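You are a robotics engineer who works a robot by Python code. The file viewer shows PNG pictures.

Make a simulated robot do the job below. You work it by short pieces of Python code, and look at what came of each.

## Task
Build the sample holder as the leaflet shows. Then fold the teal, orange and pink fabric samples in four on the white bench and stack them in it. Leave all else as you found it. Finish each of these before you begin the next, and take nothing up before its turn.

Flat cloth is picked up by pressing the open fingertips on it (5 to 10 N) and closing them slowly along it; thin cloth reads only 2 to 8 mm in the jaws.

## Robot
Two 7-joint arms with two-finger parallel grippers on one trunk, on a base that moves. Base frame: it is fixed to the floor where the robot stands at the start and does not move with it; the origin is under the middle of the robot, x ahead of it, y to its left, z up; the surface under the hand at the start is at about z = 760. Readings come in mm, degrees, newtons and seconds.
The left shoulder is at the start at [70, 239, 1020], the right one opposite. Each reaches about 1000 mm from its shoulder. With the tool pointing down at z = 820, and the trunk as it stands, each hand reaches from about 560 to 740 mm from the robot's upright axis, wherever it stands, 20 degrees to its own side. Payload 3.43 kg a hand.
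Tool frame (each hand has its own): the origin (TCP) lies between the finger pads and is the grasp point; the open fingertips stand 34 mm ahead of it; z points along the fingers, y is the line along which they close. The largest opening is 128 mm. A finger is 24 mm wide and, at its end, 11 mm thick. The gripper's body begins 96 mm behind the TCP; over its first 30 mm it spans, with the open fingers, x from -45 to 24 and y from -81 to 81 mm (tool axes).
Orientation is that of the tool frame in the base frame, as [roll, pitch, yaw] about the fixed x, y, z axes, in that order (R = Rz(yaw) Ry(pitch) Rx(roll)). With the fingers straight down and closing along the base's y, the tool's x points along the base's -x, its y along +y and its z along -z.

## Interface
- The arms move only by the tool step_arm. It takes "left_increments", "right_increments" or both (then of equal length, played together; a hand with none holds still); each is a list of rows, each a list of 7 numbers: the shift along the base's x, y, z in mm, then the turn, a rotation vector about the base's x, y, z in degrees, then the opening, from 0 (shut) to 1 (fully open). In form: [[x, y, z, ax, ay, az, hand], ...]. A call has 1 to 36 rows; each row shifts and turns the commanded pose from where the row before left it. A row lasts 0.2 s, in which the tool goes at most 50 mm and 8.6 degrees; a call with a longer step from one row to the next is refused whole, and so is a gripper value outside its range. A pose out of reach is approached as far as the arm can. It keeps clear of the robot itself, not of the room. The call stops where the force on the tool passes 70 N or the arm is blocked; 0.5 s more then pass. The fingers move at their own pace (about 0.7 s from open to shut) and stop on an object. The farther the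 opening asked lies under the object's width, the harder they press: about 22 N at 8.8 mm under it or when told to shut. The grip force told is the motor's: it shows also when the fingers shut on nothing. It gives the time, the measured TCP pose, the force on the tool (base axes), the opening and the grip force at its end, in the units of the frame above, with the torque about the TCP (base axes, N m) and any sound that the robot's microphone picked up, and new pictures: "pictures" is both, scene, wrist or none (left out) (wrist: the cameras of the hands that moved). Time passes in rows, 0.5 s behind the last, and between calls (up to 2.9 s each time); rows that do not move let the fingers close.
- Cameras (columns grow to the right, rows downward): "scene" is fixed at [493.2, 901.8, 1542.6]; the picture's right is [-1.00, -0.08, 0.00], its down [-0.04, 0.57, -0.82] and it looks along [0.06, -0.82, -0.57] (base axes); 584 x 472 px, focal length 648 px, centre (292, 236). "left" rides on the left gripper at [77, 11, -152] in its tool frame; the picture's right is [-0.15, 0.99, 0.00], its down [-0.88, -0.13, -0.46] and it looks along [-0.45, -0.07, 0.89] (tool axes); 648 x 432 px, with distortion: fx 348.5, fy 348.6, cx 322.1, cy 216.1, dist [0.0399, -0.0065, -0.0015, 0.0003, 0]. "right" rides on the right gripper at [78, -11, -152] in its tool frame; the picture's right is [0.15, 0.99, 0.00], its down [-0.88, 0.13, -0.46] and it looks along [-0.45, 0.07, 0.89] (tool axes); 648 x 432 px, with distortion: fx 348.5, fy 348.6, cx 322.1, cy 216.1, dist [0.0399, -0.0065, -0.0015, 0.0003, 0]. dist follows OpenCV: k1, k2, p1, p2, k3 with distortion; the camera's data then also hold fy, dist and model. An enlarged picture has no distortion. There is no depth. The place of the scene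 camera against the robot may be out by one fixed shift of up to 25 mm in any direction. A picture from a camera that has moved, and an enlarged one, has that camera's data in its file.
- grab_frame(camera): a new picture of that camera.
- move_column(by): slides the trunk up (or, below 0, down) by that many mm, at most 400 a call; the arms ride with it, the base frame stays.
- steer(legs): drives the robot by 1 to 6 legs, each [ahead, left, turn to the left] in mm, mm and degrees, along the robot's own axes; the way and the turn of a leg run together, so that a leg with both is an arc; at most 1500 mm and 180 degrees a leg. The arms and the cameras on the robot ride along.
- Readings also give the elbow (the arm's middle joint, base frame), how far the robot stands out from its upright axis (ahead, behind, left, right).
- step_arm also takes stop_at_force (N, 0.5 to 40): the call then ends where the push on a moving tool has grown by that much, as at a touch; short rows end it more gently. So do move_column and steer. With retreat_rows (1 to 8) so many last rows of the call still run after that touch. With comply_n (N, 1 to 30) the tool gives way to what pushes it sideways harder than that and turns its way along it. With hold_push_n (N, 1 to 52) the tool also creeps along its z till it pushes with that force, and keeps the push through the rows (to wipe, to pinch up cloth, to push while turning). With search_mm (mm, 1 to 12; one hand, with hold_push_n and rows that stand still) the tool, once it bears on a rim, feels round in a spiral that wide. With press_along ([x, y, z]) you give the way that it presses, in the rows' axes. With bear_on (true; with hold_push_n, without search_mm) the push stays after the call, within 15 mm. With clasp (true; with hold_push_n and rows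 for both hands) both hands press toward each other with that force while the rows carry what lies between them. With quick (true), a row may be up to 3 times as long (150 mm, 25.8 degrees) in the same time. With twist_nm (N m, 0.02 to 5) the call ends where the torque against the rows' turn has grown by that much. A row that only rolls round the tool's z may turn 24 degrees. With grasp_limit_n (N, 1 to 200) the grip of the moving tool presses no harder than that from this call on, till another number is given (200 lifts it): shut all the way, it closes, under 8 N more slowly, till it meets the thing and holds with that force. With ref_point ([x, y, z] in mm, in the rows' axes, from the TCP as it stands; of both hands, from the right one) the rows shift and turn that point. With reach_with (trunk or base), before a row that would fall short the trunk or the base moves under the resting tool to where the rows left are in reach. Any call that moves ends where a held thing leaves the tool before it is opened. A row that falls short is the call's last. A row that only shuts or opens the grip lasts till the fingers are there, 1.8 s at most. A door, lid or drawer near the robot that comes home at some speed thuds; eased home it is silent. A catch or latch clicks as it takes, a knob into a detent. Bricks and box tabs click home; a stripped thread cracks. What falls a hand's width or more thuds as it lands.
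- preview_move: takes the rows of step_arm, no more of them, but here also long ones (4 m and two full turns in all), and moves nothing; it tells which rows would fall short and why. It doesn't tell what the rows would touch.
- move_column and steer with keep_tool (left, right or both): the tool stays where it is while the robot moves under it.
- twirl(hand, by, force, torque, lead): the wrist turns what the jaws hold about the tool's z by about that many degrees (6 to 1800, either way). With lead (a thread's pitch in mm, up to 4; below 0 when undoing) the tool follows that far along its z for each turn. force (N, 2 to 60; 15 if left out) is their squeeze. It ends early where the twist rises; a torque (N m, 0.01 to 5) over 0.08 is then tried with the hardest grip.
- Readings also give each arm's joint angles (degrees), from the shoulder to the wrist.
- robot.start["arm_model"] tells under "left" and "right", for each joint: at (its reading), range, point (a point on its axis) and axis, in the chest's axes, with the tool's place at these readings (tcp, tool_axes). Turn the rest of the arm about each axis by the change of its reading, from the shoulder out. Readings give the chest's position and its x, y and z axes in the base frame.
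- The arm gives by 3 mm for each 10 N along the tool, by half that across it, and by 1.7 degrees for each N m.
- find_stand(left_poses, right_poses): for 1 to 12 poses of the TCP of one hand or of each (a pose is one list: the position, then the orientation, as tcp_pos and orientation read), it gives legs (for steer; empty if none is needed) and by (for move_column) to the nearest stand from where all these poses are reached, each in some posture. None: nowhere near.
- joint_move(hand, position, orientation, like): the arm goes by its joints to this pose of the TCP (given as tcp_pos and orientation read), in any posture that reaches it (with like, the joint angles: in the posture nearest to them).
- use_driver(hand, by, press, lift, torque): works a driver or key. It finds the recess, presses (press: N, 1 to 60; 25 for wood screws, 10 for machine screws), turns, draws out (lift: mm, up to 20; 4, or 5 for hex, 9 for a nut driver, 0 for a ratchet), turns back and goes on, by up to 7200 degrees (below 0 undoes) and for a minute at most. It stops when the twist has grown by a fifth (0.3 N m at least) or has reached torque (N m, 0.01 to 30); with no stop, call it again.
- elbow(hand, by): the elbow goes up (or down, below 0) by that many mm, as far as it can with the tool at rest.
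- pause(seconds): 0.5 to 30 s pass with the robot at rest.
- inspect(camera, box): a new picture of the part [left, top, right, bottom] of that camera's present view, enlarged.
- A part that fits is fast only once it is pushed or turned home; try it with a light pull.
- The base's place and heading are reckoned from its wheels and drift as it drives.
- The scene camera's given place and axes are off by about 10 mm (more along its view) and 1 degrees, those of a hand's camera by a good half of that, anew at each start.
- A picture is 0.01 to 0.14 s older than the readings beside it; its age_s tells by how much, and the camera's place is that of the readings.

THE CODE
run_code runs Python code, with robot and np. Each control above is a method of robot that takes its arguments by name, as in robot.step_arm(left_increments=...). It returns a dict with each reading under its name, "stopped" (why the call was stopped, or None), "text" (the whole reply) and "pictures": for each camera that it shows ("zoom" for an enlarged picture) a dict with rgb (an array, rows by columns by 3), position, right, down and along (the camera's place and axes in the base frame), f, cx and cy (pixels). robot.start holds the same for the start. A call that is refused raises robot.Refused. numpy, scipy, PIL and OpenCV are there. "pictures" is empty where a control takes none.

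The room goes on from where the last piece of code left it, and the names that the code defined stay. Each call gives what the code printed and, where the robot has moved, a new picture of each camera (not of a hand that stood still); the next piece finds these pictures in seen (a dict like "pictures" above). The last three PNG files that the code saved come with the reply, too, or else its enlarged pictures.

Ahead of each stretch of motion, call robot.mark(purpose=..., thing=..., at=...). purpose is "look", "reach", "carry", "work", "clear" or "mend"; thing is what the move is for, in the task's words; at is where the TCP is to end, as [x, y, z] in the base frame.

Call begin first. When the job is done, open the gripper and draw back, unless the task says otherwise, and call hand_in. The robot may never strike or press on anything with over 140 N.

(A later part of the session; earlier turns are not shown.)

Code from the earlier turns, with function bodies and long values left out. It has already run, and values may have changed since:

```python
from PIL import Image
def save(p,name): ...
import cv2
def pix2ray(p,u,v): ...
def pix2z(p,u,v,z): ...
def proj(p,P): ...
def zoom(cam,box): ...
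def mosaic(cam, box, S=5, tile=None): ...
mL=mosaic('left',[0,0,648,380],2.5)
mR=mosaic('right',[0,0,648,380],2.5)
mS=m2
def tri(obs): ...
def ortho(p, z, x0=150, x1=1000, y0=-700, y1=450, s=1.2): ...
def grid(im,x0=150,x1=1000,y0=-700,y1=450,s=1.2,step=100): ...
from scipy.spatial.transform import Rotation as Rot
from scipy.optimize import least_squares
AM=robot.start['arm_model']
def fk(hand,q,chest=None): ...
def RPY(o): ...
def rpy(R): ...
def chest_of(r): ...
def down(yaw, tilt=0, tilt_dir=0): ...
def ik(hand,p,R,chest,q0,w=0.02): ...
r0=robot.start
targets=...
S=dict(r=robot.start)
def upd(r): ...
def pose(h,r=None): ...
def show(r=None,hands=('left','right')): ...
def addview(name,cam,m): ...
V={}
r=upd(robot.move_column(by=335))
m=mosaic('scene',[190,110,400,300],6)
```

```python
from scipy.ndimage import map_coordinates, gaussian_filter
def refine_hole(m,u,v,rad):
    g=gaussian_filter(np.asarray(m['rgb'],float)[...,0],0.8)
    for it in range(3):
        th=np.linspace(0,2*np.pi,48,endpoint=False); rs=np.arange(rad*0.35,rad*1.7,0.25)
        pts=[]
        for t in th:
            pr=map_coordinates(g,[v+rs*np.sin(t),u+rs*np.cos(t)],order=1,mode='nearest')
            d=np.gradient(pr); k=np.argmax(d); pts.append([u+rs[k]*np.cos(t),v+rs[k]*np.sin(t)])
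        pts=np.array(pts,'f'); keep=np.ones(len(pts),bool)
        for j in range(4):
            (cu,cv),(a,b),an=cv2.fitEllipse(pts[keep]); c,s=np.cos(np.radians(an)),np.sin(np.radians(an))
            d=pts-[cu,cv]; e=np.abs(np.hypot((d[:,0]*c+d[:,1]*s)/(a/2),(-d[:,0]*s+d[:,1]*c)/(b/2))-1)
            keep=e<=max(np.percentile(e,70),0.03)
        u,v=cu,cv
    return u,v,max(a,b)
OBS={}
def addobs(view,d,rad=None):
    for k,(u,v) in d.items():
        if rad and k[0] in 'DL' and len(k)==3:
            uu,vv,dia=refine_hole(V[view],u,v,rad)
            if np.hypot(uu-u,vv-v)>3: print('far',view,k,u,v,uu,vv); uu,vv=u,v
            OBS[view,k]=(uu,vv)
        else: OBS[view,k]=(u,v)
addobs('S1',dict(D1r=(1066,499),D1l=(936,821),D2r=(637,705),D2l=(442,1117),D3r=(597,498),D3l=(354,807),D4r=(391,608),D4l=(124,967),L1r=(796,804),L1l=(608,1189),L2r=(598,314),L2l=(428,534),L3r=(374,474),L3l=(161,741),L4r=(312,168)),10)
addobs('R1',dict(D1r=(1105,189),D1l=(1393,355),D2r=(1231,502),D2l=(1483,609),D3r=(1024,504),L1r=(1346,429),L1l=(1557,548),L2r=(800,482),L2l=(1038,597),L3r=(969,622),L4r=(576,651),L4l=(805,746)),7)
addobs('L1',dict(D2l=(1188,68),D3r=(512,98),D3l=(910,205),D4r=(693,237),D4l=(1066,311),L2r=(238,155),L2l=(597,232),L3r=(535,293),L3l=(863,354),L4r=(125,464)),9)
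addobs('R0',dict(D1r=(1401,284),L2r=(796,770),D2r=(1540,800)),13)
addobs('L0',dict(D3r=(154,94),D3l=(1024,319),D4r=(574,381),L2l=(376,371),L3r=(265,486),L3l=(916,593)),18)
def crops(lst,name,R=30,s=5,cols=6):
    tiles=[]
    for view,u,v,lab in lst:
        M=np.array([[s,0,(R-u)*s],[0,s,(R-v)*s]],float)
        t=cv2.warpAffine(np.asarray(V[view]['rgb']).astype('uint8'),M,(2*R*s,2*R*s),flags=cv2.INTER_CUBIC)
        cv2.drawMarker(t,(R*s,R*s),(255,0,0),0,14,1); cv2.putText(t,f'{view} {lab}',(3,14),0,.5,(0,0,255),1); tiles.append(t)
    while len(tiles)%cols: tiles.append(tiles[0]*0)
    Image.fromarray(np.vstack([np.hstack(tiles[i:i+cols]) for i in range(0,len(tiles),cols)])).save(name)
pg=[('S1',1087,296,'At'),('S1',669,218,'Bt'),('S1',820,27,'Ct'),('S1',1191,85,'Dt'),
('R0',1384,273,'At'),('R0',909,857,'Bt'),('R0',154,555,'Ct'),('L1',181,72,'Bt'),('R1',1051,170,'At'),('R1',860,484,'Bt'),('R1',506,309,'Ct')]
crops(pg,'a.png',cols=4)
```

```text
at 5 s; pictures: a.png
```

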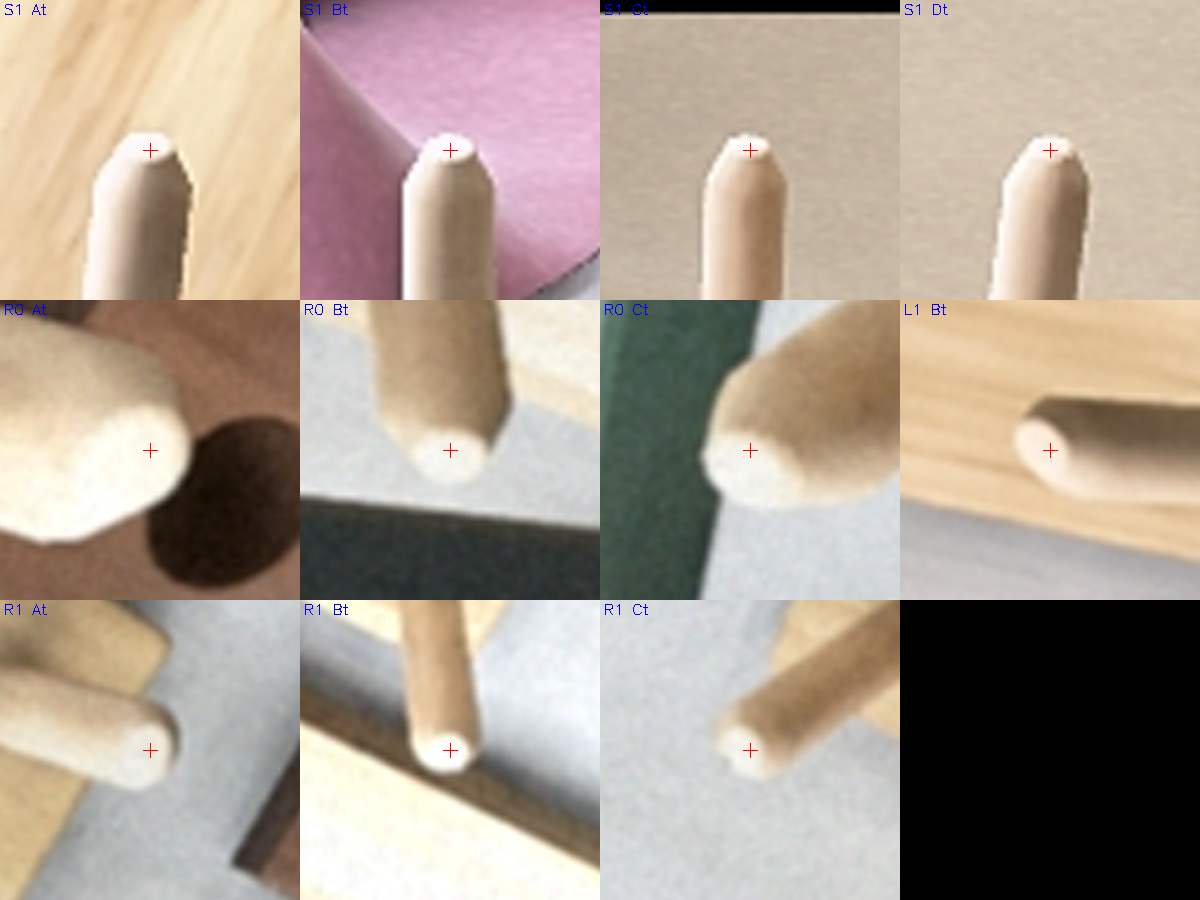

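```python
addobs('S1',dict(At=(1086.8,295.4),Bt=(669,217.5),Ct=(819.8,26.3),Dt=(1191,84.4)))
addobs('R0',dict(At=(1381.5,274),Bt=(909,858),Ct=(153.8,557.6)))
addobs('L1',dict(Bt=(179.5,71.3))); addobs('R1',dict(At=(1050,170.8),Bt=(859,484.6),Ct=(505.3,309.3)))
CAL={c:np.zeros(6) for c in ['scene','left','right']}
def corr(m,cal=None,cam=None):
    c=(cal or CAL)[cam or m['cam']]
    Rc=np.stack([m['right'],m['down'],m['along']],1).astype(float)
    U,_,Vt=np.linalg.svd(Rc); Rc=U@Vt
    Rn=Rc@Rot.from_rotvec(np.radians(c[3:])).as_matrix()
    o=dict(m); o.update(position=np.array(m['position'])+Rc@c[:3],right=Rn[:,0],down=Rn[:,1],along=Rn[:,2]); return o
PT={}
def BA(verbose=True,extra=None):
    names=sorted({k for _,k in OBS}); vs=sorted({v for v,_ in OBS})
    for n in names:
        if n not in PT:
            o=[(corr(V[v]),*OBS[v,k]) for v,k in OBS if k==n]
            PT[n]=tri(o)[0] if len(o)>1 else pix2z(*o[0],780)
    hv=[v for v in vs if V[v]['cam']!='scene']
    x0=np.r_[CAL['scene'],CAL['left'],CAL['right'],np.concatenate([PT[n] for n in names]),np.zeros(6*len(hv))]
    def unpack(x):
        cal=dict(scene=x[:6],left=x[6:12],right=x[12:18]); P=dict(zip(names,x[18:18+3*len(names)].reshape(-1,3))); D=dict(zip(hv,x[18+3*len(names):].reshape(-1,6))); return cal,P,D
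    def f(x,det=False):
        cal,P,D=unpack(x); res=[]; cams={}
        for v in vs:
            c=V[v]['cam']; cams[v]=corr(V[v],{c:cal[c]+D.get(v,0)})
        dd={}
        for (v,k),uv in OBS.items():
            e=(proj(cams[v],P[k])-uv); res+=list(e/0.7); dd[v,k]=e
        if det: return dd
        res+=list(cal['scene']/[20,20,25,1,1,1])+list(cal['left']/[4,4,5,.6,.6,.6])+list(cal['right']/[4,4,5,.6,.6,.6])
        for v in hv: res+=list(D[v]/[.5,.5,.5,.06,.06,.06])
        hz=np.array([P[n][2] for n in names if len(n)==3 and n[0] in 'DL']); res+=list((hz-hz.mean())/0.3)
        pz=np.array([P[n][2] for n in names if len(n)==2 and n[1]=='t']); res+=list((pz-pz.mean())/0.3)
        if extra: res+=extra(cal,P)
        return np.array(res)
    s=least_squares(f,x0,loss='soft_l1',f_scale=2)
    cal,P,D=unpack(s.x); CAL.update({k:v.copy() for k,v in cal.items()}); PT.update({k:v.copy() for k,v in P.items()})
    sd=np.sqrt(np.diag(np.linalg.inv(s.jac.T@s.jac)))
    if verbose:
        with np.printoptions(precision=2):
            for i,c in enumerate(['scene','left','right']): print(c,CAL[c],'+-',sd[6*i:6*i+6])
        for i,n in enumerate(names): print(n,PT[n],'+-',sd[18+3*i:21+3*i])
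        dd=f(s.x,True); print('rms',np.sqrt(np.mean([e@e for e in dd.values()])),'worst',sorted([(round(float(np.linalg.norm(e)),1),k) for k,e in dd.items()])[-5:])
        for a,b in [(s_+'r',s_+'l') for s_ in ['D1','D2','D3','D4','L1','L2','L3','L4']]+[('Dt','At'),('Ct','Bt'),('At','Bt'),('Dt','Ct')]:
            d=PT[b]-PT[a]; print(a,b,'len %.1f ang %.2f'%(np.linalg.norm(d),np.degrees(np.arctan2(d[1],d[0]))),'mid',(PT[a]+PT[b])/2)
BA()
```

```text
scene [  5.34   3.76 -17.3   -0.46   0.23   1.47] +- [7.1  3.71 4.1  0.07 0.28 0.2 ]
left [-0.34  0.34 -2.62  0.09 -0.05 -0.37] +- [3.   3.05 3.74 0.14 0.19 0.3 ]
right [-0.24 -0.18  3.04  0.13 -0.36  0.03] +- [3.07 3.07 3.75 0.11 0.17 0.3 ]
At [ 300.8 -244.2  864.4] +- [3.1 3.  3.6]
Bt [ 517.1 -320.9  864.4] +- [3.2 2.9 3.6]
Ct [ 430.5 -565.2  864.4] +- [3.8 3.  3.6]
D1l [389.7  65.8 780.6] +- [3.4 3.  3.7]
D1r [ 309.7 -181.1  780.6] +- [3.1 3.  3.6]
D2l [589.3 242.2 780.6] +- [3.9 3.2 3.7]
D2r [523.3  -8.9 780.5] +- [3.2 3.  3.6]
D3l [645.4  66.4 780.5] +- [3.4 3.2 3.6]
D3r [ 549.2 -174.6  780.6] +- [3.1 3.  3.6]
D4l [728.2 167.7 780.6] +- [3.7 3.5 3.7]
D4r [645.6 -78.4 780.6] +- [3.2 3.2 3.7]
Dt [ 214.6 -489.2  864.4] +- [3.7 3.5 3.6]
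L1l [523.5 274.1 780.6] +- [4.  3.1 3.7]
L1r [450.5  56.5 780.6] +- [3.4 3.  3.7]
L2l [ 633.9 -140.8  780.5] +- [3.1 3.1 3.7]
L2r [ 557.5 -357.1  780.6] +- [3.3 3.  3.6]
L3l [739.7  25.  780.5] +- [3.4 3.4 3.6]
L3r [ 667.4 -193.   780.6] +- [3.1 3.2 3.7]
L4l [ 824.3 -314.7  780.6] +- [3.5 3.8 3.7]
L4r [ 747.8 -531.3  780.5] +- [3.8 3.6 3.7]
rms 0.2284992476363881 worst [(0.4, ('R1', 'D1l')), (0.5, ('R1', 'Ct')), (0.6, ('R1', 'Bt')), (0.6, ('R1', 'D1r')), (0.9, ('R1', 'At'))]
D1r D1l len 259.6 ang 72.04 mid [349.7 -57.7 780.6]
D2r D2l len 259.6 ang 75.27 mid [556.3 116.6 780.6]
D3r D3l len 259.5 ang 68.24 mid [597.3 -54.1 780.6]
D4r D4l len 259.6 ang 71.46 mid [686.9  44.7 780.6]
L1r L1l len 229.5 ang 71.45 mid [487.  165.3 780.6]
L2r L2l len 229.4 ang 70.54 mid [ 595.7 -249.   780.6]
L3r L3l len 229.6 ang 71.66 mid [703.5 -84.  780.5]
L4r L4l len 229.7 ang 70.56 mid [ 786.1 -423.   780.6]
Dt At len 259.7 ang 70.61 mid [ 257.7 -366.7  864.4]
Ct Bt len 259.2 ang 70.48 mid [ 473.8 -443.1  864.4]
At Bt len 229.6 ang -19.52 mid [ 408.9 -282.6  864.4]
Dt Ct len 228.9 ang -19.39 mid [ 322.5 -527.2  864.4]
at 5 s; pictures: none, as the robot has not moved
```

```python
sc=corr(V['S1'])
def vert(m,top,bot,z):
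    P=pix2z(m,*top,z); o,d=pix2ray(m,*bot); t=((P-o)[:2]@d[:2])/(d[:2]@d[:2]); return P,(o+t*d)[2]
print(vert(sc,(558,1213),(559,1245),780.6),vert(sc,(627,1232),(627,1265),780.6))
print(vert(sc,(393,1143),(395,1173),780.6),vert(sc,(461,1160),(462,1191),780.6))
print('width',np.linalg.norm(pix2z(sc,558,1213,780.6)-pix2z(sc,627,1232,780.6)),np.linalg.norm(pix2z(sc,393,1143,780.6)-pix2z(sc,461,1160,780.6)))
for v,k,rad in [('L0','L2l',18),('L0','D3l',18),('S1','L1l',12),('S1','D2l',12)]:
    u,w,dia=refine_hole(V[v],*OBS[v,k],rad); m=corr(V[v]); print(k,'hole dia',dia/m['f']*((PT[k]-m['position'])@m['along']))
print('peg dia',18.5/sc['f']*((PT['Bt']-sc['position'])@sc['along']),'top',10.5/sc['f']*((PT['Bt']-sc['position'])@sc['along']))
print('base top',vert(sc,(669,217.5),(669,348),864.4))
print('base corner',vert(sc,(629,361),(630,382),777))
ang=np.radians(-19.5); eD=np.array([np.cos(ang),np.sin(ang),0]); eL=np.array([-np.sin(ang),np.cos(ang),0]); eZ=np.array([0,0,1.])
def B(d,l,z=0): return d*eD+l*eL+z*eZ
def toB(P): P=np.asarray(P); return np.stack([P@eD,P@eL,P[...,2]],-1)
def orthoB(p,z,d0=280,d1=1020,l0=-520,l1=520,s=1.3,step=100,gr=True):
    ds=np.arange(d1,d0,-1/s); ls=np.arange(l1,l0,-1/s)
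    L,D=np.meshgrid(ls,ds); P=D[...,None]*eD+L[...,None]*eL+z*eZ
    uv=proj(p,P).astype('f'); Z=(P-np.array(p['position']))@np.array(p['along']); uv[Z<=1]=-10
    im=cv2.remap(np.asarray(p['rgb']).astype('uint8'),uv[...,0],uv[...,1],cv2.INTER_LINEAR)
    return grid(im,d0,d1,l0,l1,s,step) if gr else im
V['S1f']=addview('S1f','scene',mosaic('scene',[0,90,500,472],3))
Image.fromarray(orthoB(corr(V['S1f']),762)).save('a.png')
Image.fromarray(orthoB(corr(V['R1']),762)).save('b.png')
for n in PT: print(n,toB(PT[n]),end='; ')
```

```text
(array([541.7, 286.2, 780.6]), np.float64(762.4132097627673)) (array([515.8, 293.8, 780.6]), np.float64(761.8679805854619))
(array([606.7, 255.6, 780.6]), np.float64(763.4948927095379)) (array([579.9, 262.7, 780.6]), np.float64(762.9588060957856))
width 26.98742387677793 27.66813143049982
L2l hole dia 12.853916723162602
D3l hole dia 12.45550507968566
L1l hole dia 11.64153599272362
D2l hole dia 11.788075416784023
peg dia 10.02987999789027 top 5.69263459339718
base top (array([ 517. , -320.9,  864.4]), np.float64(781.3091569555826))
base corner (array([ 538.9, -313.5,  777. ]), np.float64(763.0675914820524))
At [ 365.  -129.8  864.4]; Bt [ 594.6 -129.9  864.4]; Ct [ 594.5 -389.1  864.4]; D1l [345.4 192.1 780.6]; D1r [352.4 -67.4 780.6]; D2l [474.6 425.  780.6]; D2r [496.2 166.3 780.5]; D3l [586.2 278.  780.5]; D3r [576.   18.7 780.6]; D4l [630.4 401.1 780.6]; D4r [634.8 141.6 780.6]; Dt [ 365.5 -389.5  864.4]; L1l [402.  433.1 780.6]; L1r [405.8 203.6 780.6]; L2l [644.6  78.8 780.5]; L2r [ 644.7 -150.6  780.6]; L3l [688.9 270.5 780.5]; L3r [693.6  40.9 780.6]; L4l [882.1 -21.5 780.6]; L4r [ 882.3 -251.2  780.5];
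at 5 s; pictures: a.png, b.png
```

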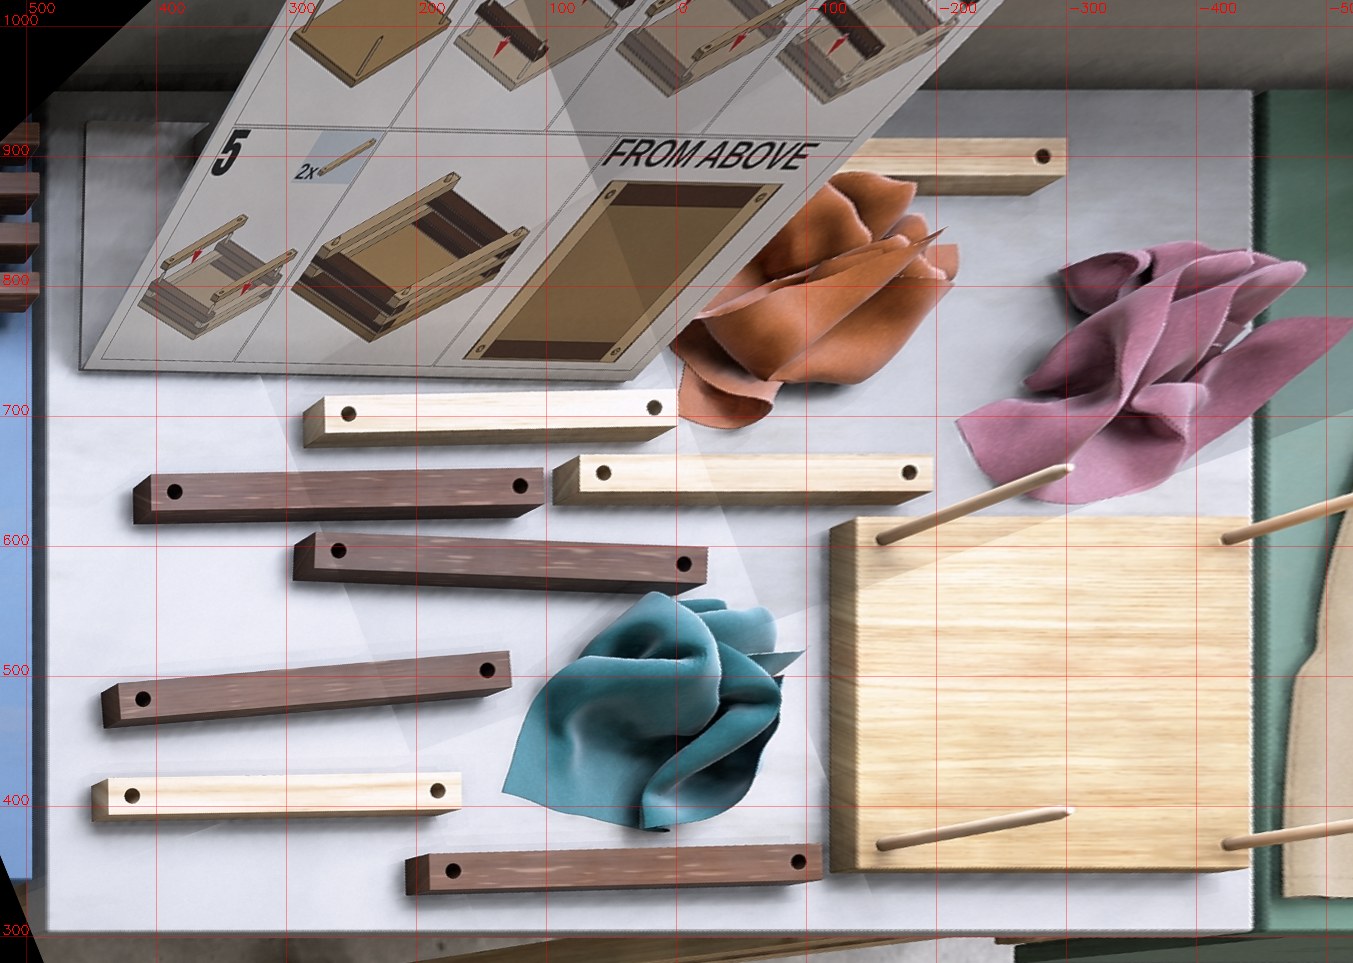

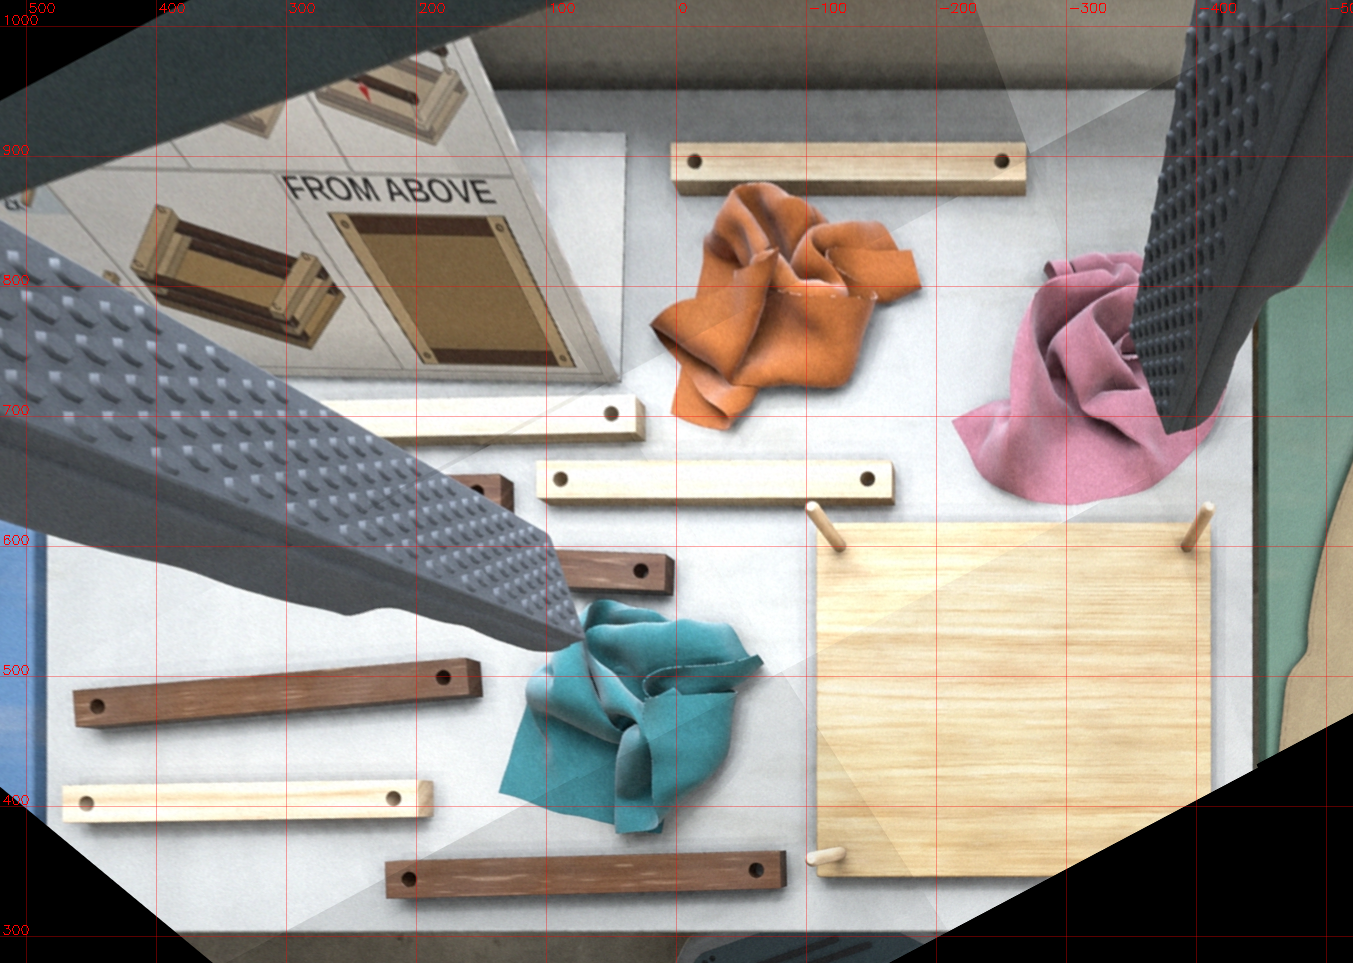

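```python
from scipy.spatial.transform import Slerp
from scipy.ndimage import gaussian_filter1d
OPEN={'left':1.0,'right':1.0}
def densify(start,wps,blend):
    P=[start[0]];Rv=[np.zeros(3)];O=[start[2]]; Rs=[start[1]]
    for p,R,o in wps:
        P.append(P[-1] if p is None else np.array(p,float)); Rs.append(Rs[-1] if R is None else R); O.append(O[-1] if o is None else o)
    pp=[];qq=[];oo=[]
    for i in range(len(P)-1):
        a=np.degrees(Rot.from_matrix(Rs[i+1]@Rs[i].T).magnitude()); L=max(np.linalg.norm(P[i+1]-P[i]),a*5.7,0.5)
        n=max(2,int(L)); t=np.arange(n)/n
        pp.append(P[i]+t[:,None]*(P[i+1]-P[i])); qq.append(Slerp([0,1],Rot.from_matrix([Rs[i],Rs[i+1]]))(t).as_quat()); oo.append(O[i]+t*(O[i+1]-O[i]))
    pp=np.vstack(pp+[P[-1][None]]); qq=np.vstack(qq+[Rot.from_matrix(Rs[-1]).as_quat()[None]]); oo=np.r_[np.concatenate(oo),O[-1]]
    for i in range(1,len(qq)):
        if qq[i]@qq[i-1]<0: qq[i]*=-1
    if blend and len(wps)>1:
        def sm(a):
            k=min(len(a)-1,int(4*blend)); e=np.vstack([2*a[0]-a[k:0:-1],a,2*a[-1]-a[-2:-k-2:-1]]); b=gaussian_filter1d(e,blend,axis=0,mode='nearest')[k:k+len(a)]; b[0]=a[0];b[-1]=a[-1]; return b
        pp=sm(pp); qq=sm(qq)
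    return pp,qq/np.linalg.norm(qq,axis=1)[:,None],oo
def prof(n,ramp=2):
    w=np.minimum(1,np.minimum(np.arange(1,n+1),np.arange(n,0,-1))/(ramp+1)); return np.r_[0,np.cumsum(w)]/w.sum()
def sample(D,n,ramp):
    pp,qq,oo=D; s=prof(n,ramp)*(len(pp)-1); I=np.arange(len(pp))
    f=lambda a:np.stack([np.interp(s,I,a[:,k]) for k in range(a.shape[1])],1)
    p=f(pp); R=Rot.from_quat(f(qq)); o=np.interp(s,I,oo)
    return np.c_[np.diff(p,axis=0),np.degrees((R[1:]*R[:-1].inv()).as_rotvec()),np.clip(o[1:],0,1)]
CMD={}
def cur(h):
    p,R=pose(h)
    return p,R,OPEN[h]
def plan(left=None,right=None,v=42,blend=12,ramp=2,n=None):
    D={h:densify(cur(h),w,blend) for h,w in [('left',left),('right',right)] if w}
    N=n or 1
    while True:
        rows={h:sample(d,N,ramp) for h,d in D.items()}
        if all(np.linalg.norm(r[:,:3],axis=1).max()<=v and np.linalg.norm(r[:,3:6],axis=1).max()<=min(8.4,max(v/5,2)) for r in rows.values()): return rows
        N+=1
def run(rows,**kw):
    N=len(next(iter(rows.values())))
    for i in range(0,N,36):
        r=upd(robot.step_arm(**{h+'_increments':np.asarray(a)[i:i+36].tolist() for h,a in rows.items()},**kw))
        for h,a in rows.items(): OPEN[h]=float(np.asarray(a)[i:i+36][-1][6])
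        if r['stopped']: break
    return r
def go(left=None,right=None,v=42,blend=12,ramp=2,n=None,**kw): return run(plan(left,right,v,blend,ramp,n),**kw)
def prev(left=None,right=None,**k):
    rows=plan(left,right,**k); print(len(next(iter(rows.values()))),'rows')
    print(robot.preview_move(**{h+'_increments':a[:36].tolist() for h,a in rows.items()})['text'])
# finger corners as a check of the camera fit
for v,cs in [('R0',[(522,391),(523,490),(1105,476),(1076,565)]),('L0',[(518,476),(545,566),(1087,404),(1085,497)])]:
    m=corr(V[v])
    for u,w in cs:
        o,d=pix2ray(m,u,w); o=m['tR'].T@(o-m['tp']); d=m['tR'].T@d
        t=(34-o[2])/d[2]; print(v,o+t*d)
def slat(n):
    a,b=PT[n+'r'],PT[n+'l']; d=b-a; return (a+b)/2,np.degrees(np.arctan2(d[1],d[0]))
c,yaw=slat('D1')
W1=[([345,-215,1090],down(125),0.7)]
WL=[([520,330,1130],None,None),([300,490,1000],down(180),None)]
prev(left=WL,right=W1)
prev(right=W1+[([c[0],c[1],900],down(yaw),0.33),([c[0],c[1],801],None,None)])
```

```text
R0 [ 10.3 -64.9  34. ]
R0 [-13.5 -64.7  34. ]
R0 [ 9.5 66.6 34. ]
R0 [-13.9  66.7  34. ]
L0 [  9.7 -67.8  34. ]
L0 [-14.5 -68.1  34. ]
L0 [ 8.9 64.1 34. ]
L0 [-14.2  63.8  34. ]
19 rows
right hand would fall short: row 7, 8, 9, 10, 11, 12, 13, 14, 15, 16, 18 (row 7: joint 4 at its end (1 is at the shoulder); short by 6.0 mm and 1.0 degrees; the last pose is in reach with the trunk moved by -200.0 mm; with reach_with the robot looks for a place from which the rows are in reach)
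19 rows
right hand would fall short: row 4, 5, 6, 7, 8, 9, 10, 11, 12, 13, 14 (row 4: joint 4 at its end (1 is at the shoulder); short by 19.0 mm and 4.0 degrees; another posture of the arm reaches the last pose; with reach_with the robot looks for a place from which the rows are in reach)
at 5 s; pictures: scene
```

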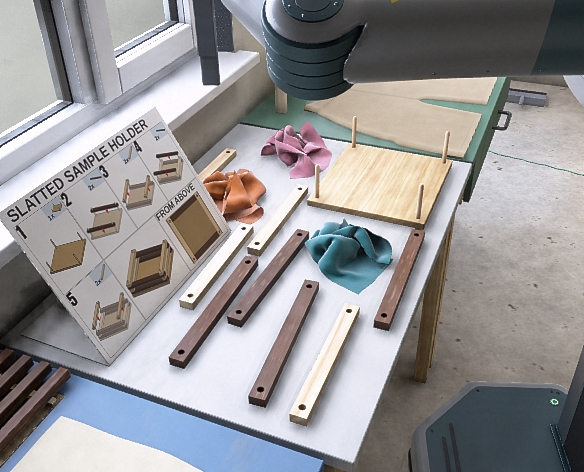

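```python
W1=[([425,-300,1150],down(150),0.85),([420,-190,1020],down(112),0.6)]
prev(left=WL,right=W1)
prev(right=W1+[([c[0],c[1],900],down(yaw),0.33),([c[0],c[1],801],None,None)])
```

```text
19 rows
every row is in reach
19 rows
every row is in reach
at 5 s; pictures: scene
```

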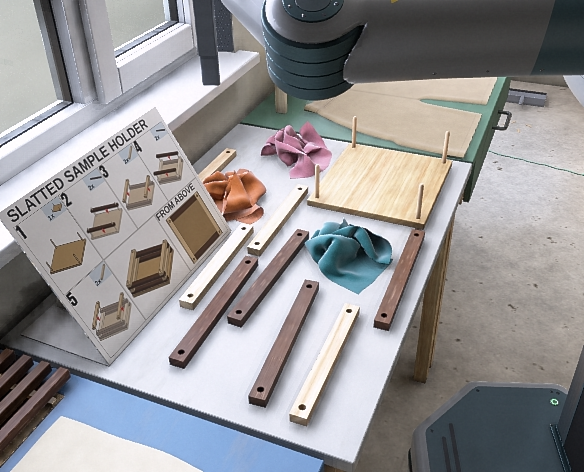

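```python
robot.mark(purpose='reach',thing='first dark slat',at=[float(c[0]),float(c[1]),800])
W1=[([425,-300,1150],down(150),0.8),([400,-145,990],down(92),0.45)]
go(left=WL,right=W1); show()
def snap(name,cam,S_=2.5,box=(0,0,648,360)): return addview(name,cam,mosaic(cam,list(box),S_))
def overlay(name,names=None):
    m=corr(V[name]); im=np.asarray(m['rgb']).astype('uint8').copy()
    for n in names or PT:
        if (PT[n]-m['position'])@m['along']<10: continue
        u,v=proj(m,PT[n])
        if 0<u<im.shape[1] and 0<v<im.shape[0]:
            cv2.drawMarker(im,(int(round(u)),int(round(v))),(255,0,0),0,10,1); cv2.putText(im,n,(int(u)+12,int(v)-12),0,.5,(255,0,0),1); print(n,round(u,1),round(v,1),end='; ')
    return im
snap('R2','right'); Image.fromarray(overlay('R2')).save('a.png')
```

```text
t 10.2 stopped None chest z 1354.6
  left [298.5, 491.8, 1002.0] [180.0, -0.1, 179.8] F [0.9, -0.2, 0.5] T [0.04, 0.17, 0.01] open 128.0 grip 0.0 q [65.4, 98.9, -92.1, 136.1, 72.8, -69.2, 40.1] el [38.0, 668.0, 1368.0]
  right [398.6, -144.2, 991.4] [-179.8, 0.3, 92.0] F [-3.4, -1.2, -2.0] T [0.16, -0.62, -0.03] open 57.1 grip 0.1 q [61.3, 38.3, -81.0, 135.0, -112.3, 99.2, 1.2] el [385.0, -480.0, 1189.0]
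At 500.2 579.0; Bt 1010.9 814.5; D1r 588.6 355.1; D3r 1138.7 438.3; D4r 1457.6 254.3; L2l 1356.4 398.8; L2r 1033.3 758.8; L3r 1372.3 519.9; L4l 1540.3 770.4;
at 10 s; pictures: scene, right, left, a.png
```

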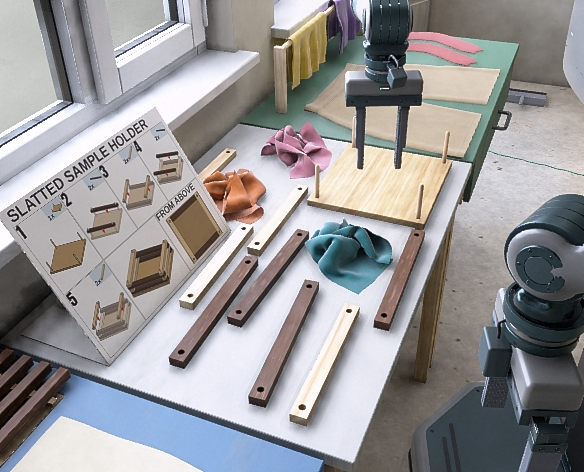

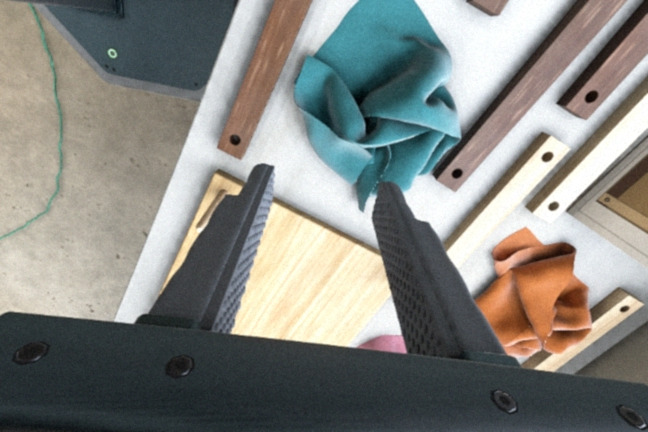

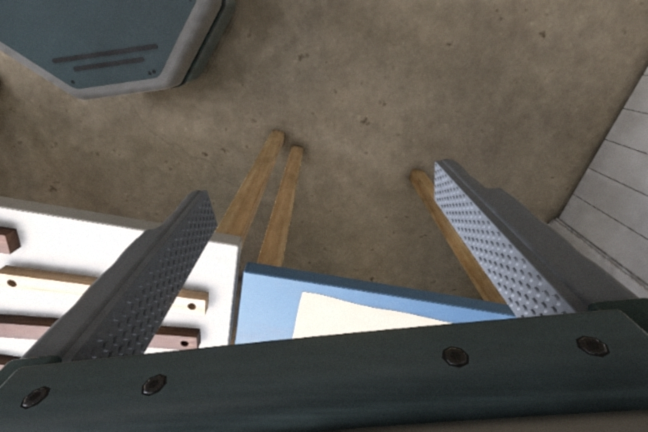

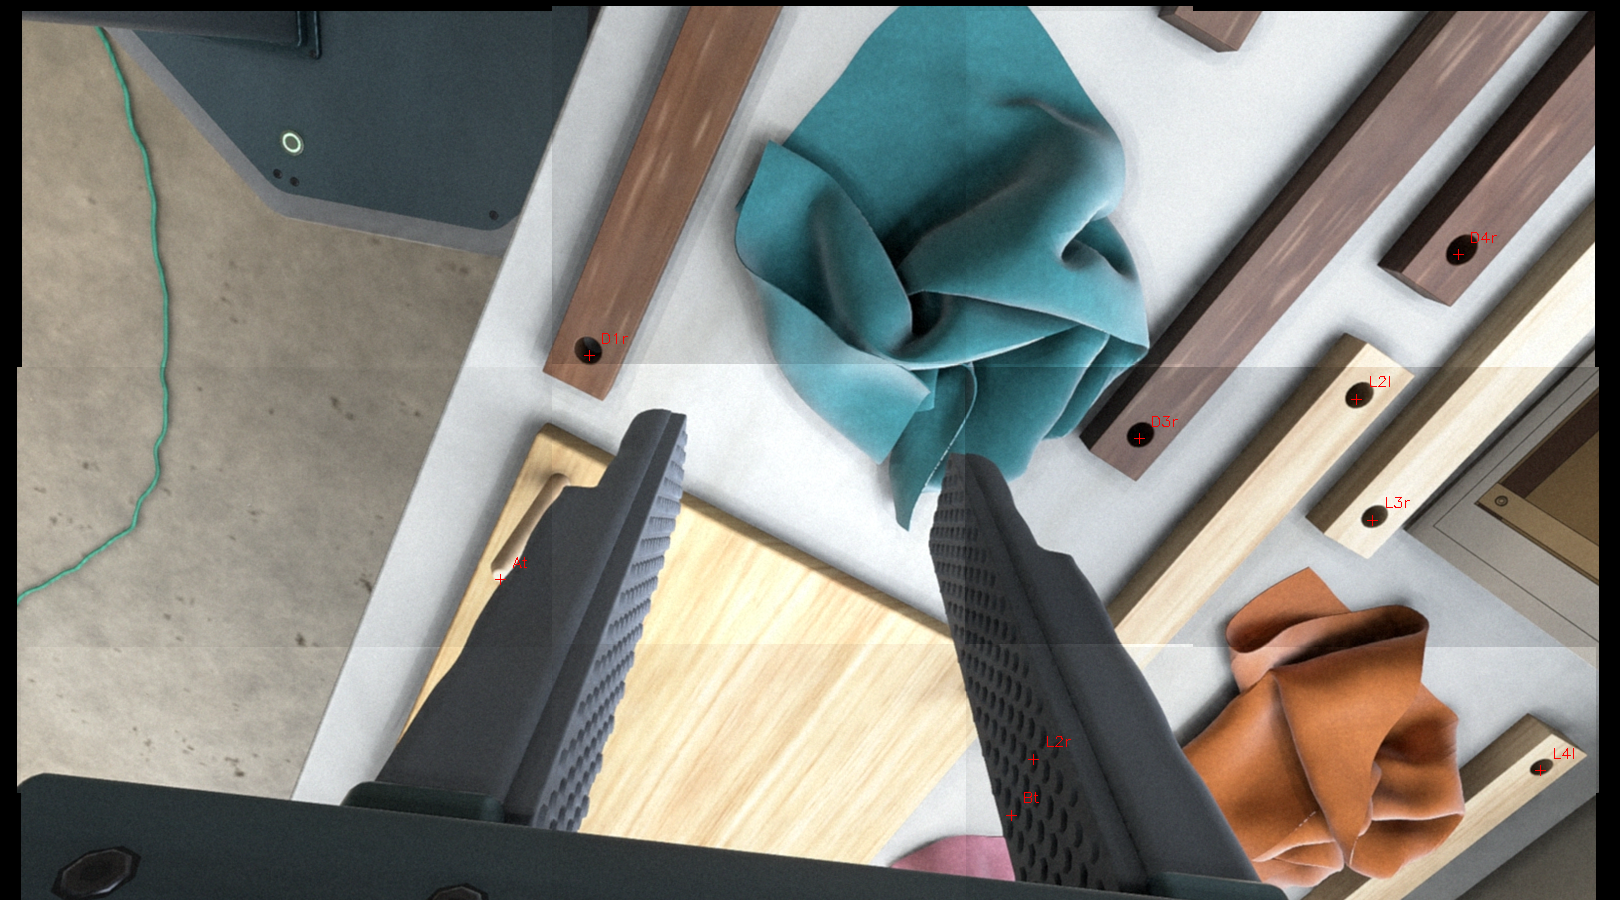

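```python
g=robot.grab_frame(camera='right'); print(g.keys()); print(g['text']); print(g['pictures']['right']['position'],V['R2']['position'], seen['right']['position'])
def auto(view,names,rad_mm=6):
    m=corr(V[view])
    for n in names:
        u,v=proj(m,PT[n]); rad=rad_mm*m['f']/((PT[n]-m['position'])@m['along'])
        uu,vv,dia=refine_hole(V[view],u,v,rad*0.92); OBS[view,n]=(uu,vv); print(n,round(uu-u,1),round(vv-v,1),round(dia/rad*rad_mm,1),end='; ')
    print()
auto('R2',['D1r','D3r','D4r','L2l','L3r','L4l'])
BA()
```

```text
dict_keys(['stopped', 'text', 'taken', 'pictures'])
taken
[ 385.3  -66.2 1143.7] [ 385.3  -66.2 1143.7] [ 385.3  -66.2 1143.7]
D1r -0.8 -5.0 12.2; D3r 1.4 -4.1 12.4; D4r 3.8 -4.9 14.1; L2l 2.7 -4.1 13.1; L3r 1.9 -3.9 12.8; L4l 0.7 -3.9 12.9; 
scene [  4.84   3.91 -18.86  -0.49   0.21   1.46] +- [6.86 3.29 3.35 0.06 0.27 0.19]
left [ 0.77  1.09 -2.34  0.1  -0.02 -0.37] +- [1.23 2.29 3.29 0.13 0.18 0.29]
right [ 0.24  0.24  3.88  0.06 -0.3  -0.01] +- [1.49 1.86 3.15 0.09 0.16 0.29]
At [ 301.6 -243.5  864.2] +- [0.8 1.3 3.6]
Bt [ 518.1 -319.9  864.2] +- [0.7 0.6 3.6]
Ct [ 431.5 -564.1  864.3] +- [1.8 0.9 3.6]
D1l [390.5  66.9 780.5] +- [2.1 1.1 3.6]
D1r [ 310.5 -180.2  780.4] +- [0.9 1.2 3.6]
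D2l [590.1 243.5 780.5] +- [3.  1.3 3.6]
D2r [524.1  -7.7 780.5] +- [1.7 0.9 3.6]
D3l [646.3  67.6 780.5] +- [2.1 1.3 3.6]
D3r [ 550.1 -173.6  780.4] +- [0.9 0.7 3.6]
D4l [729.1 169.  780.5] +- [2.6 1.7 3.6]
D4r [646.6 -77.2 780.5] +- [1.3 1.1 3.6]
Dt [ 215.5 -488.4  864.2] +- [1.5 2.3 3.6]
L1l [524.2 275.4 780.5] +- [3.2 1.3 3.6]
L1r [451.2  57.6 780.5] +- [2.  1.  3.6]
L2l [ 634.9 -139.7  780.5] +- [1.  1.  3.6]
L2r [ 558.5 -356.   780.5] +- [0.8 0.7 3.6]
L3l [740.6  26.3 780.4] +- [1.9 1.6 3.6]
L3r [ 668.4 -191.8  780.4] +- [0.9 1.2 3.6]
L4l [ 824.9 -313.1  780.4] +- [1.2 2.  3.6]
L4r [ 749.  -530.   780.4] +- [1.7 1.7 3.6]
rms 0.25480959505950074 worst [(0.4, ('R2', 'D4r')), (0.5, ('R1', 'L4l')), (0.6, ('R1', 'Bt')), (0.6, ('R1', 'Ct')), (1.0, ('R1', 'At'))]
D1r D1l len 259.7 ang 72.07 mid [350.5 -56.7 780.5]
D2r D2l len 259.7 ang 75.28 mid [557.1 117.9 780.5]
D3r D3l len 259.7 ang 68.27 mid [598.2 -53.  780.4]
D4r D4l len 259.6 ang 71.49 mid [687.9  45.9 780.5]
L1r L1l len 229.6 ang 71.48 mid [487.7 166.5 780.5]
L2r L2l len 229.4 ang 70.54 mid [ 596.7 -247.8  780.5]
L3r L3l len 229.7 ang 71.67 mid [704.5 -82.8 780.4]
L4r L4l len 229.9 ang 70.70 mid [ 787.  -421.5  780.4]
Dt At len 259.6 ang 70.63 mid [ 258.5 -365.9  864.2]
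Ct Bt len 259.1 ang 70.48 mid [ 474.8 -442.   864.2]
At Bt len 229.6 ang -19.44 mid [ 409.8 -281.7  864.2]
Dt Ct len 229.0 ang -19.31 mid [ 323.5 -526.2  864.2]
at 10 s; pictures: none, as the robot has not moved
```

```python
ZG=799.5
c,yaw=slat('D1')
go(right=[([c[0],c[1],885],down(yaw),0.33),([c[0],c[1],ZG],None,None)],v=36); show(hands=['right']); print(c,yaw)
snap('R3','right'); Image.fromarray(overlay('R3')).save('a.png')
```

```text
t 12.6 stopped None chest z 1354.6
  right [349.6, -57.5, 800.0] [180.0, -0.2, 72.1] F [-4.2, -2.0, -2.1] T [0.29, -0.78, -0.02] open 42.4 grip 0.1 q [42.1, 25.9, -91.2, 117.7, -138.6, 90.3, 19.9] el [337.0, -397.0, 1058.0]
[350.5 -56.7 780.5] 72.06970052860494
at 13 s; pictures: scene, right, a.png
```

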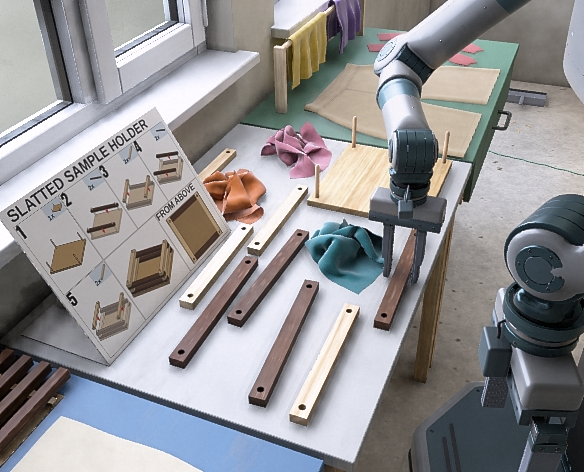

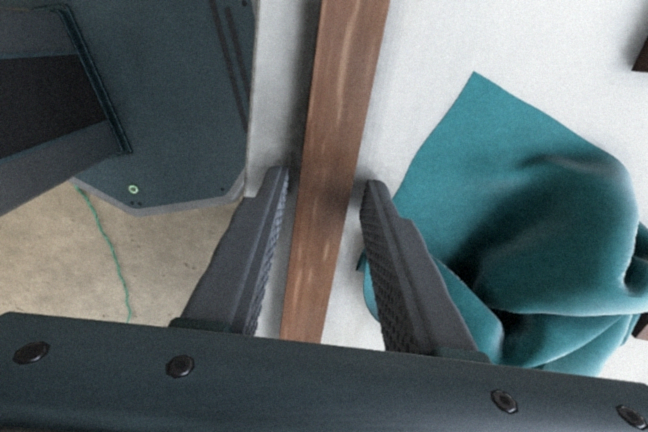

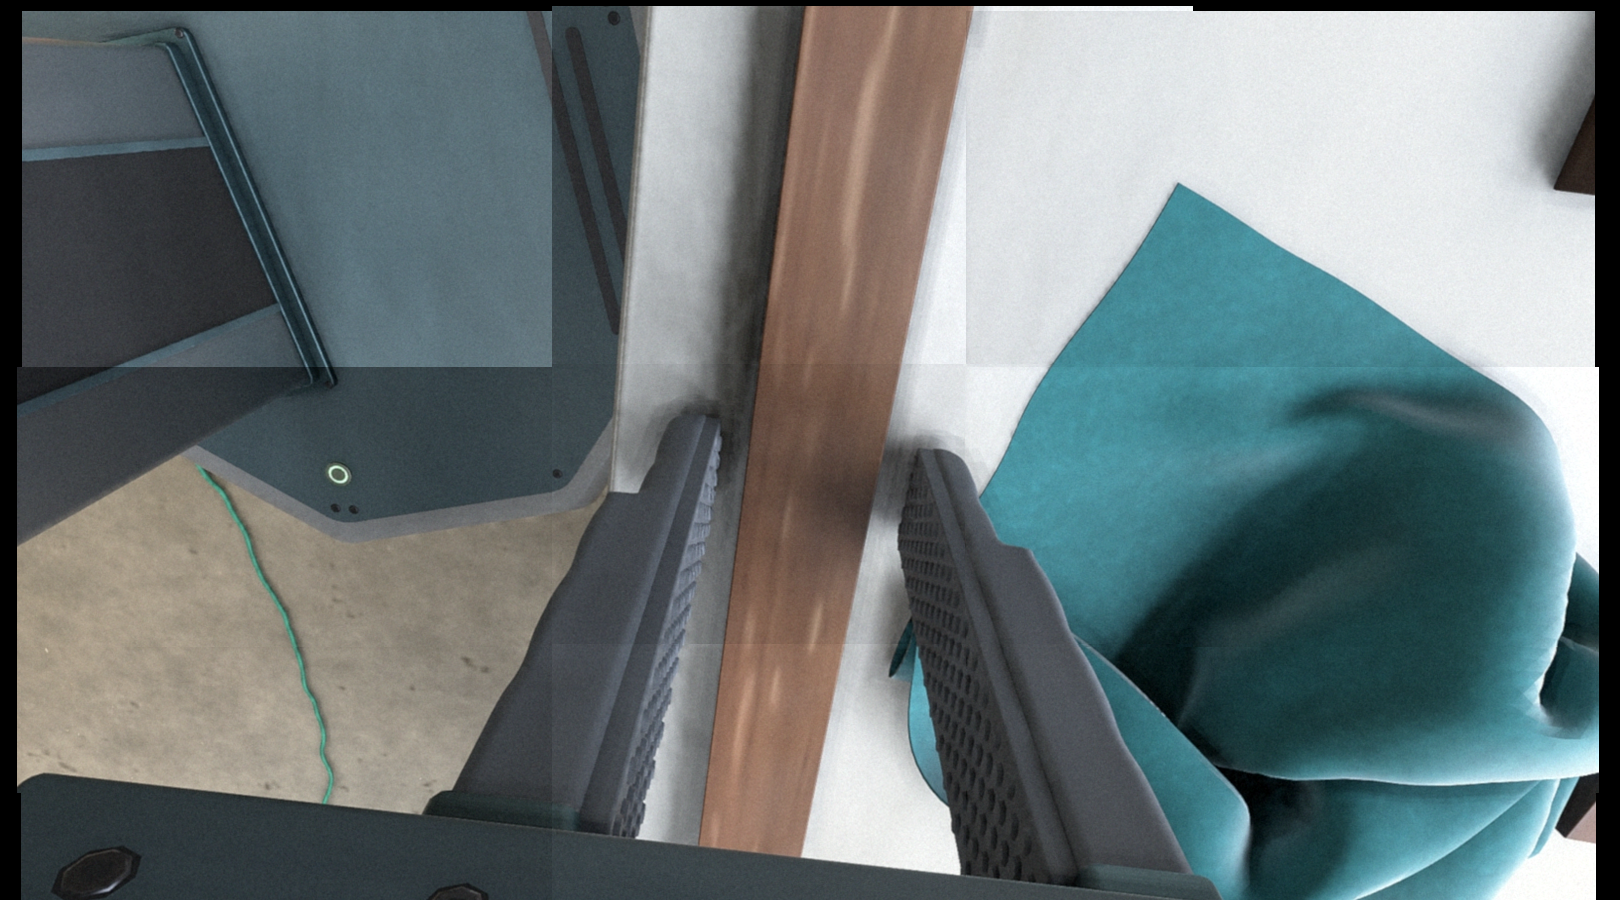

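```python
def tool_ortho(m,zt,x0=-100,x1=90,y0=-40,y1=40,s=6):
    m=corr(m); xs=np.arange(x1,x0,-1/s); ys=np.arange(y0,y1,1/s); Y,X=np.meshgrid(ys,xs)
    P=np.stack([X,Y,np.full_like(X,zt)],-1)@m['tR'].T+m['tp']
    uv=proj(m,P).astype('f'); return cv2.remap(np.asarray(m['rgb']).astype('uint8'),uv[...,0],uv[...,1],cv2.INTER_LINEAR),xs,ys
def edges(m,zt,xr=((30,75),(-80,-30))):
    im,xs,ys=tool_ortho(m,zt); g=gaussian_filter(im.astype(float),(4,1,0)); d=np.abs(np.gradient(g,axis=1)).sum(2); out=[]
    for sg in (-1,1):
        sel=np.where(np.abs(ys-sg*14)<2.6)[0]; pts=[]
        for i in range(0,len(xs),6):
            if any(a<xs[i]<b for a,b in xr): pts.append((xs[i],ys[sel[np.argmax(d[i,sel])]]))
        pts=np.array(pts); k=np.ones(len(pts),bool)
        for it in range(3):
            f=np.polyfit(pts[k,0],pts[k,1],1); e=np.abs(np.polyval(f,pts[:,0])-pts[:,1]); k=e<max(0.2,np.percentile(e,70))
        out.append(f)
    out=np.array(out); print('edges y',out[:,1].round(2),'centre %.2f'%out[:,1].mean(),'angles',np.degrees(out[:,0]).round(2).tolist()); return out[:,1].mean(),np.degrees(out[:,0]).mean()
edges(V['R3'],800-780.5)
def grip(h,o,n=1,**kw): return run({h:np.array([[0,0,0,0,0,0,o]]*n,float)},**kw)
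grip('right',0.0); show(hands=['right'])
snap('R4','right',3,(200,0,460,350)); edges(V['R4'],800-780.5)
p,R=pose('right'); HOLD=R.T@(c-p); print('slat centre in tool',HOLD)
```

```text
edges y [-13.6  13.7] centre 0.07 angles [0.06, 0.18]
t 13.4 stopped None chest z 1354.5
  right [350.0, -57.3, 799.7] [-179.9, -0.1, 72.1] F [-4.0, -1.9, -1.8] T [0.26, -0.74, -0.03] open 27.4 grip 21.6 q [42.1, 25.9, -91.2, 117.6, -138.5, 90.3, 19.8] el [338.0, -397.0, 1058.0]
edges y [-12.8  14.9] centre 1.07 angles [0.39, 0.21]
slat centre in tool [ 0.7  0.3 19.2]
at 13 s; pictures: scene, right, 163_zoom.png, 164_zoom.png, 165_zoom.png
```

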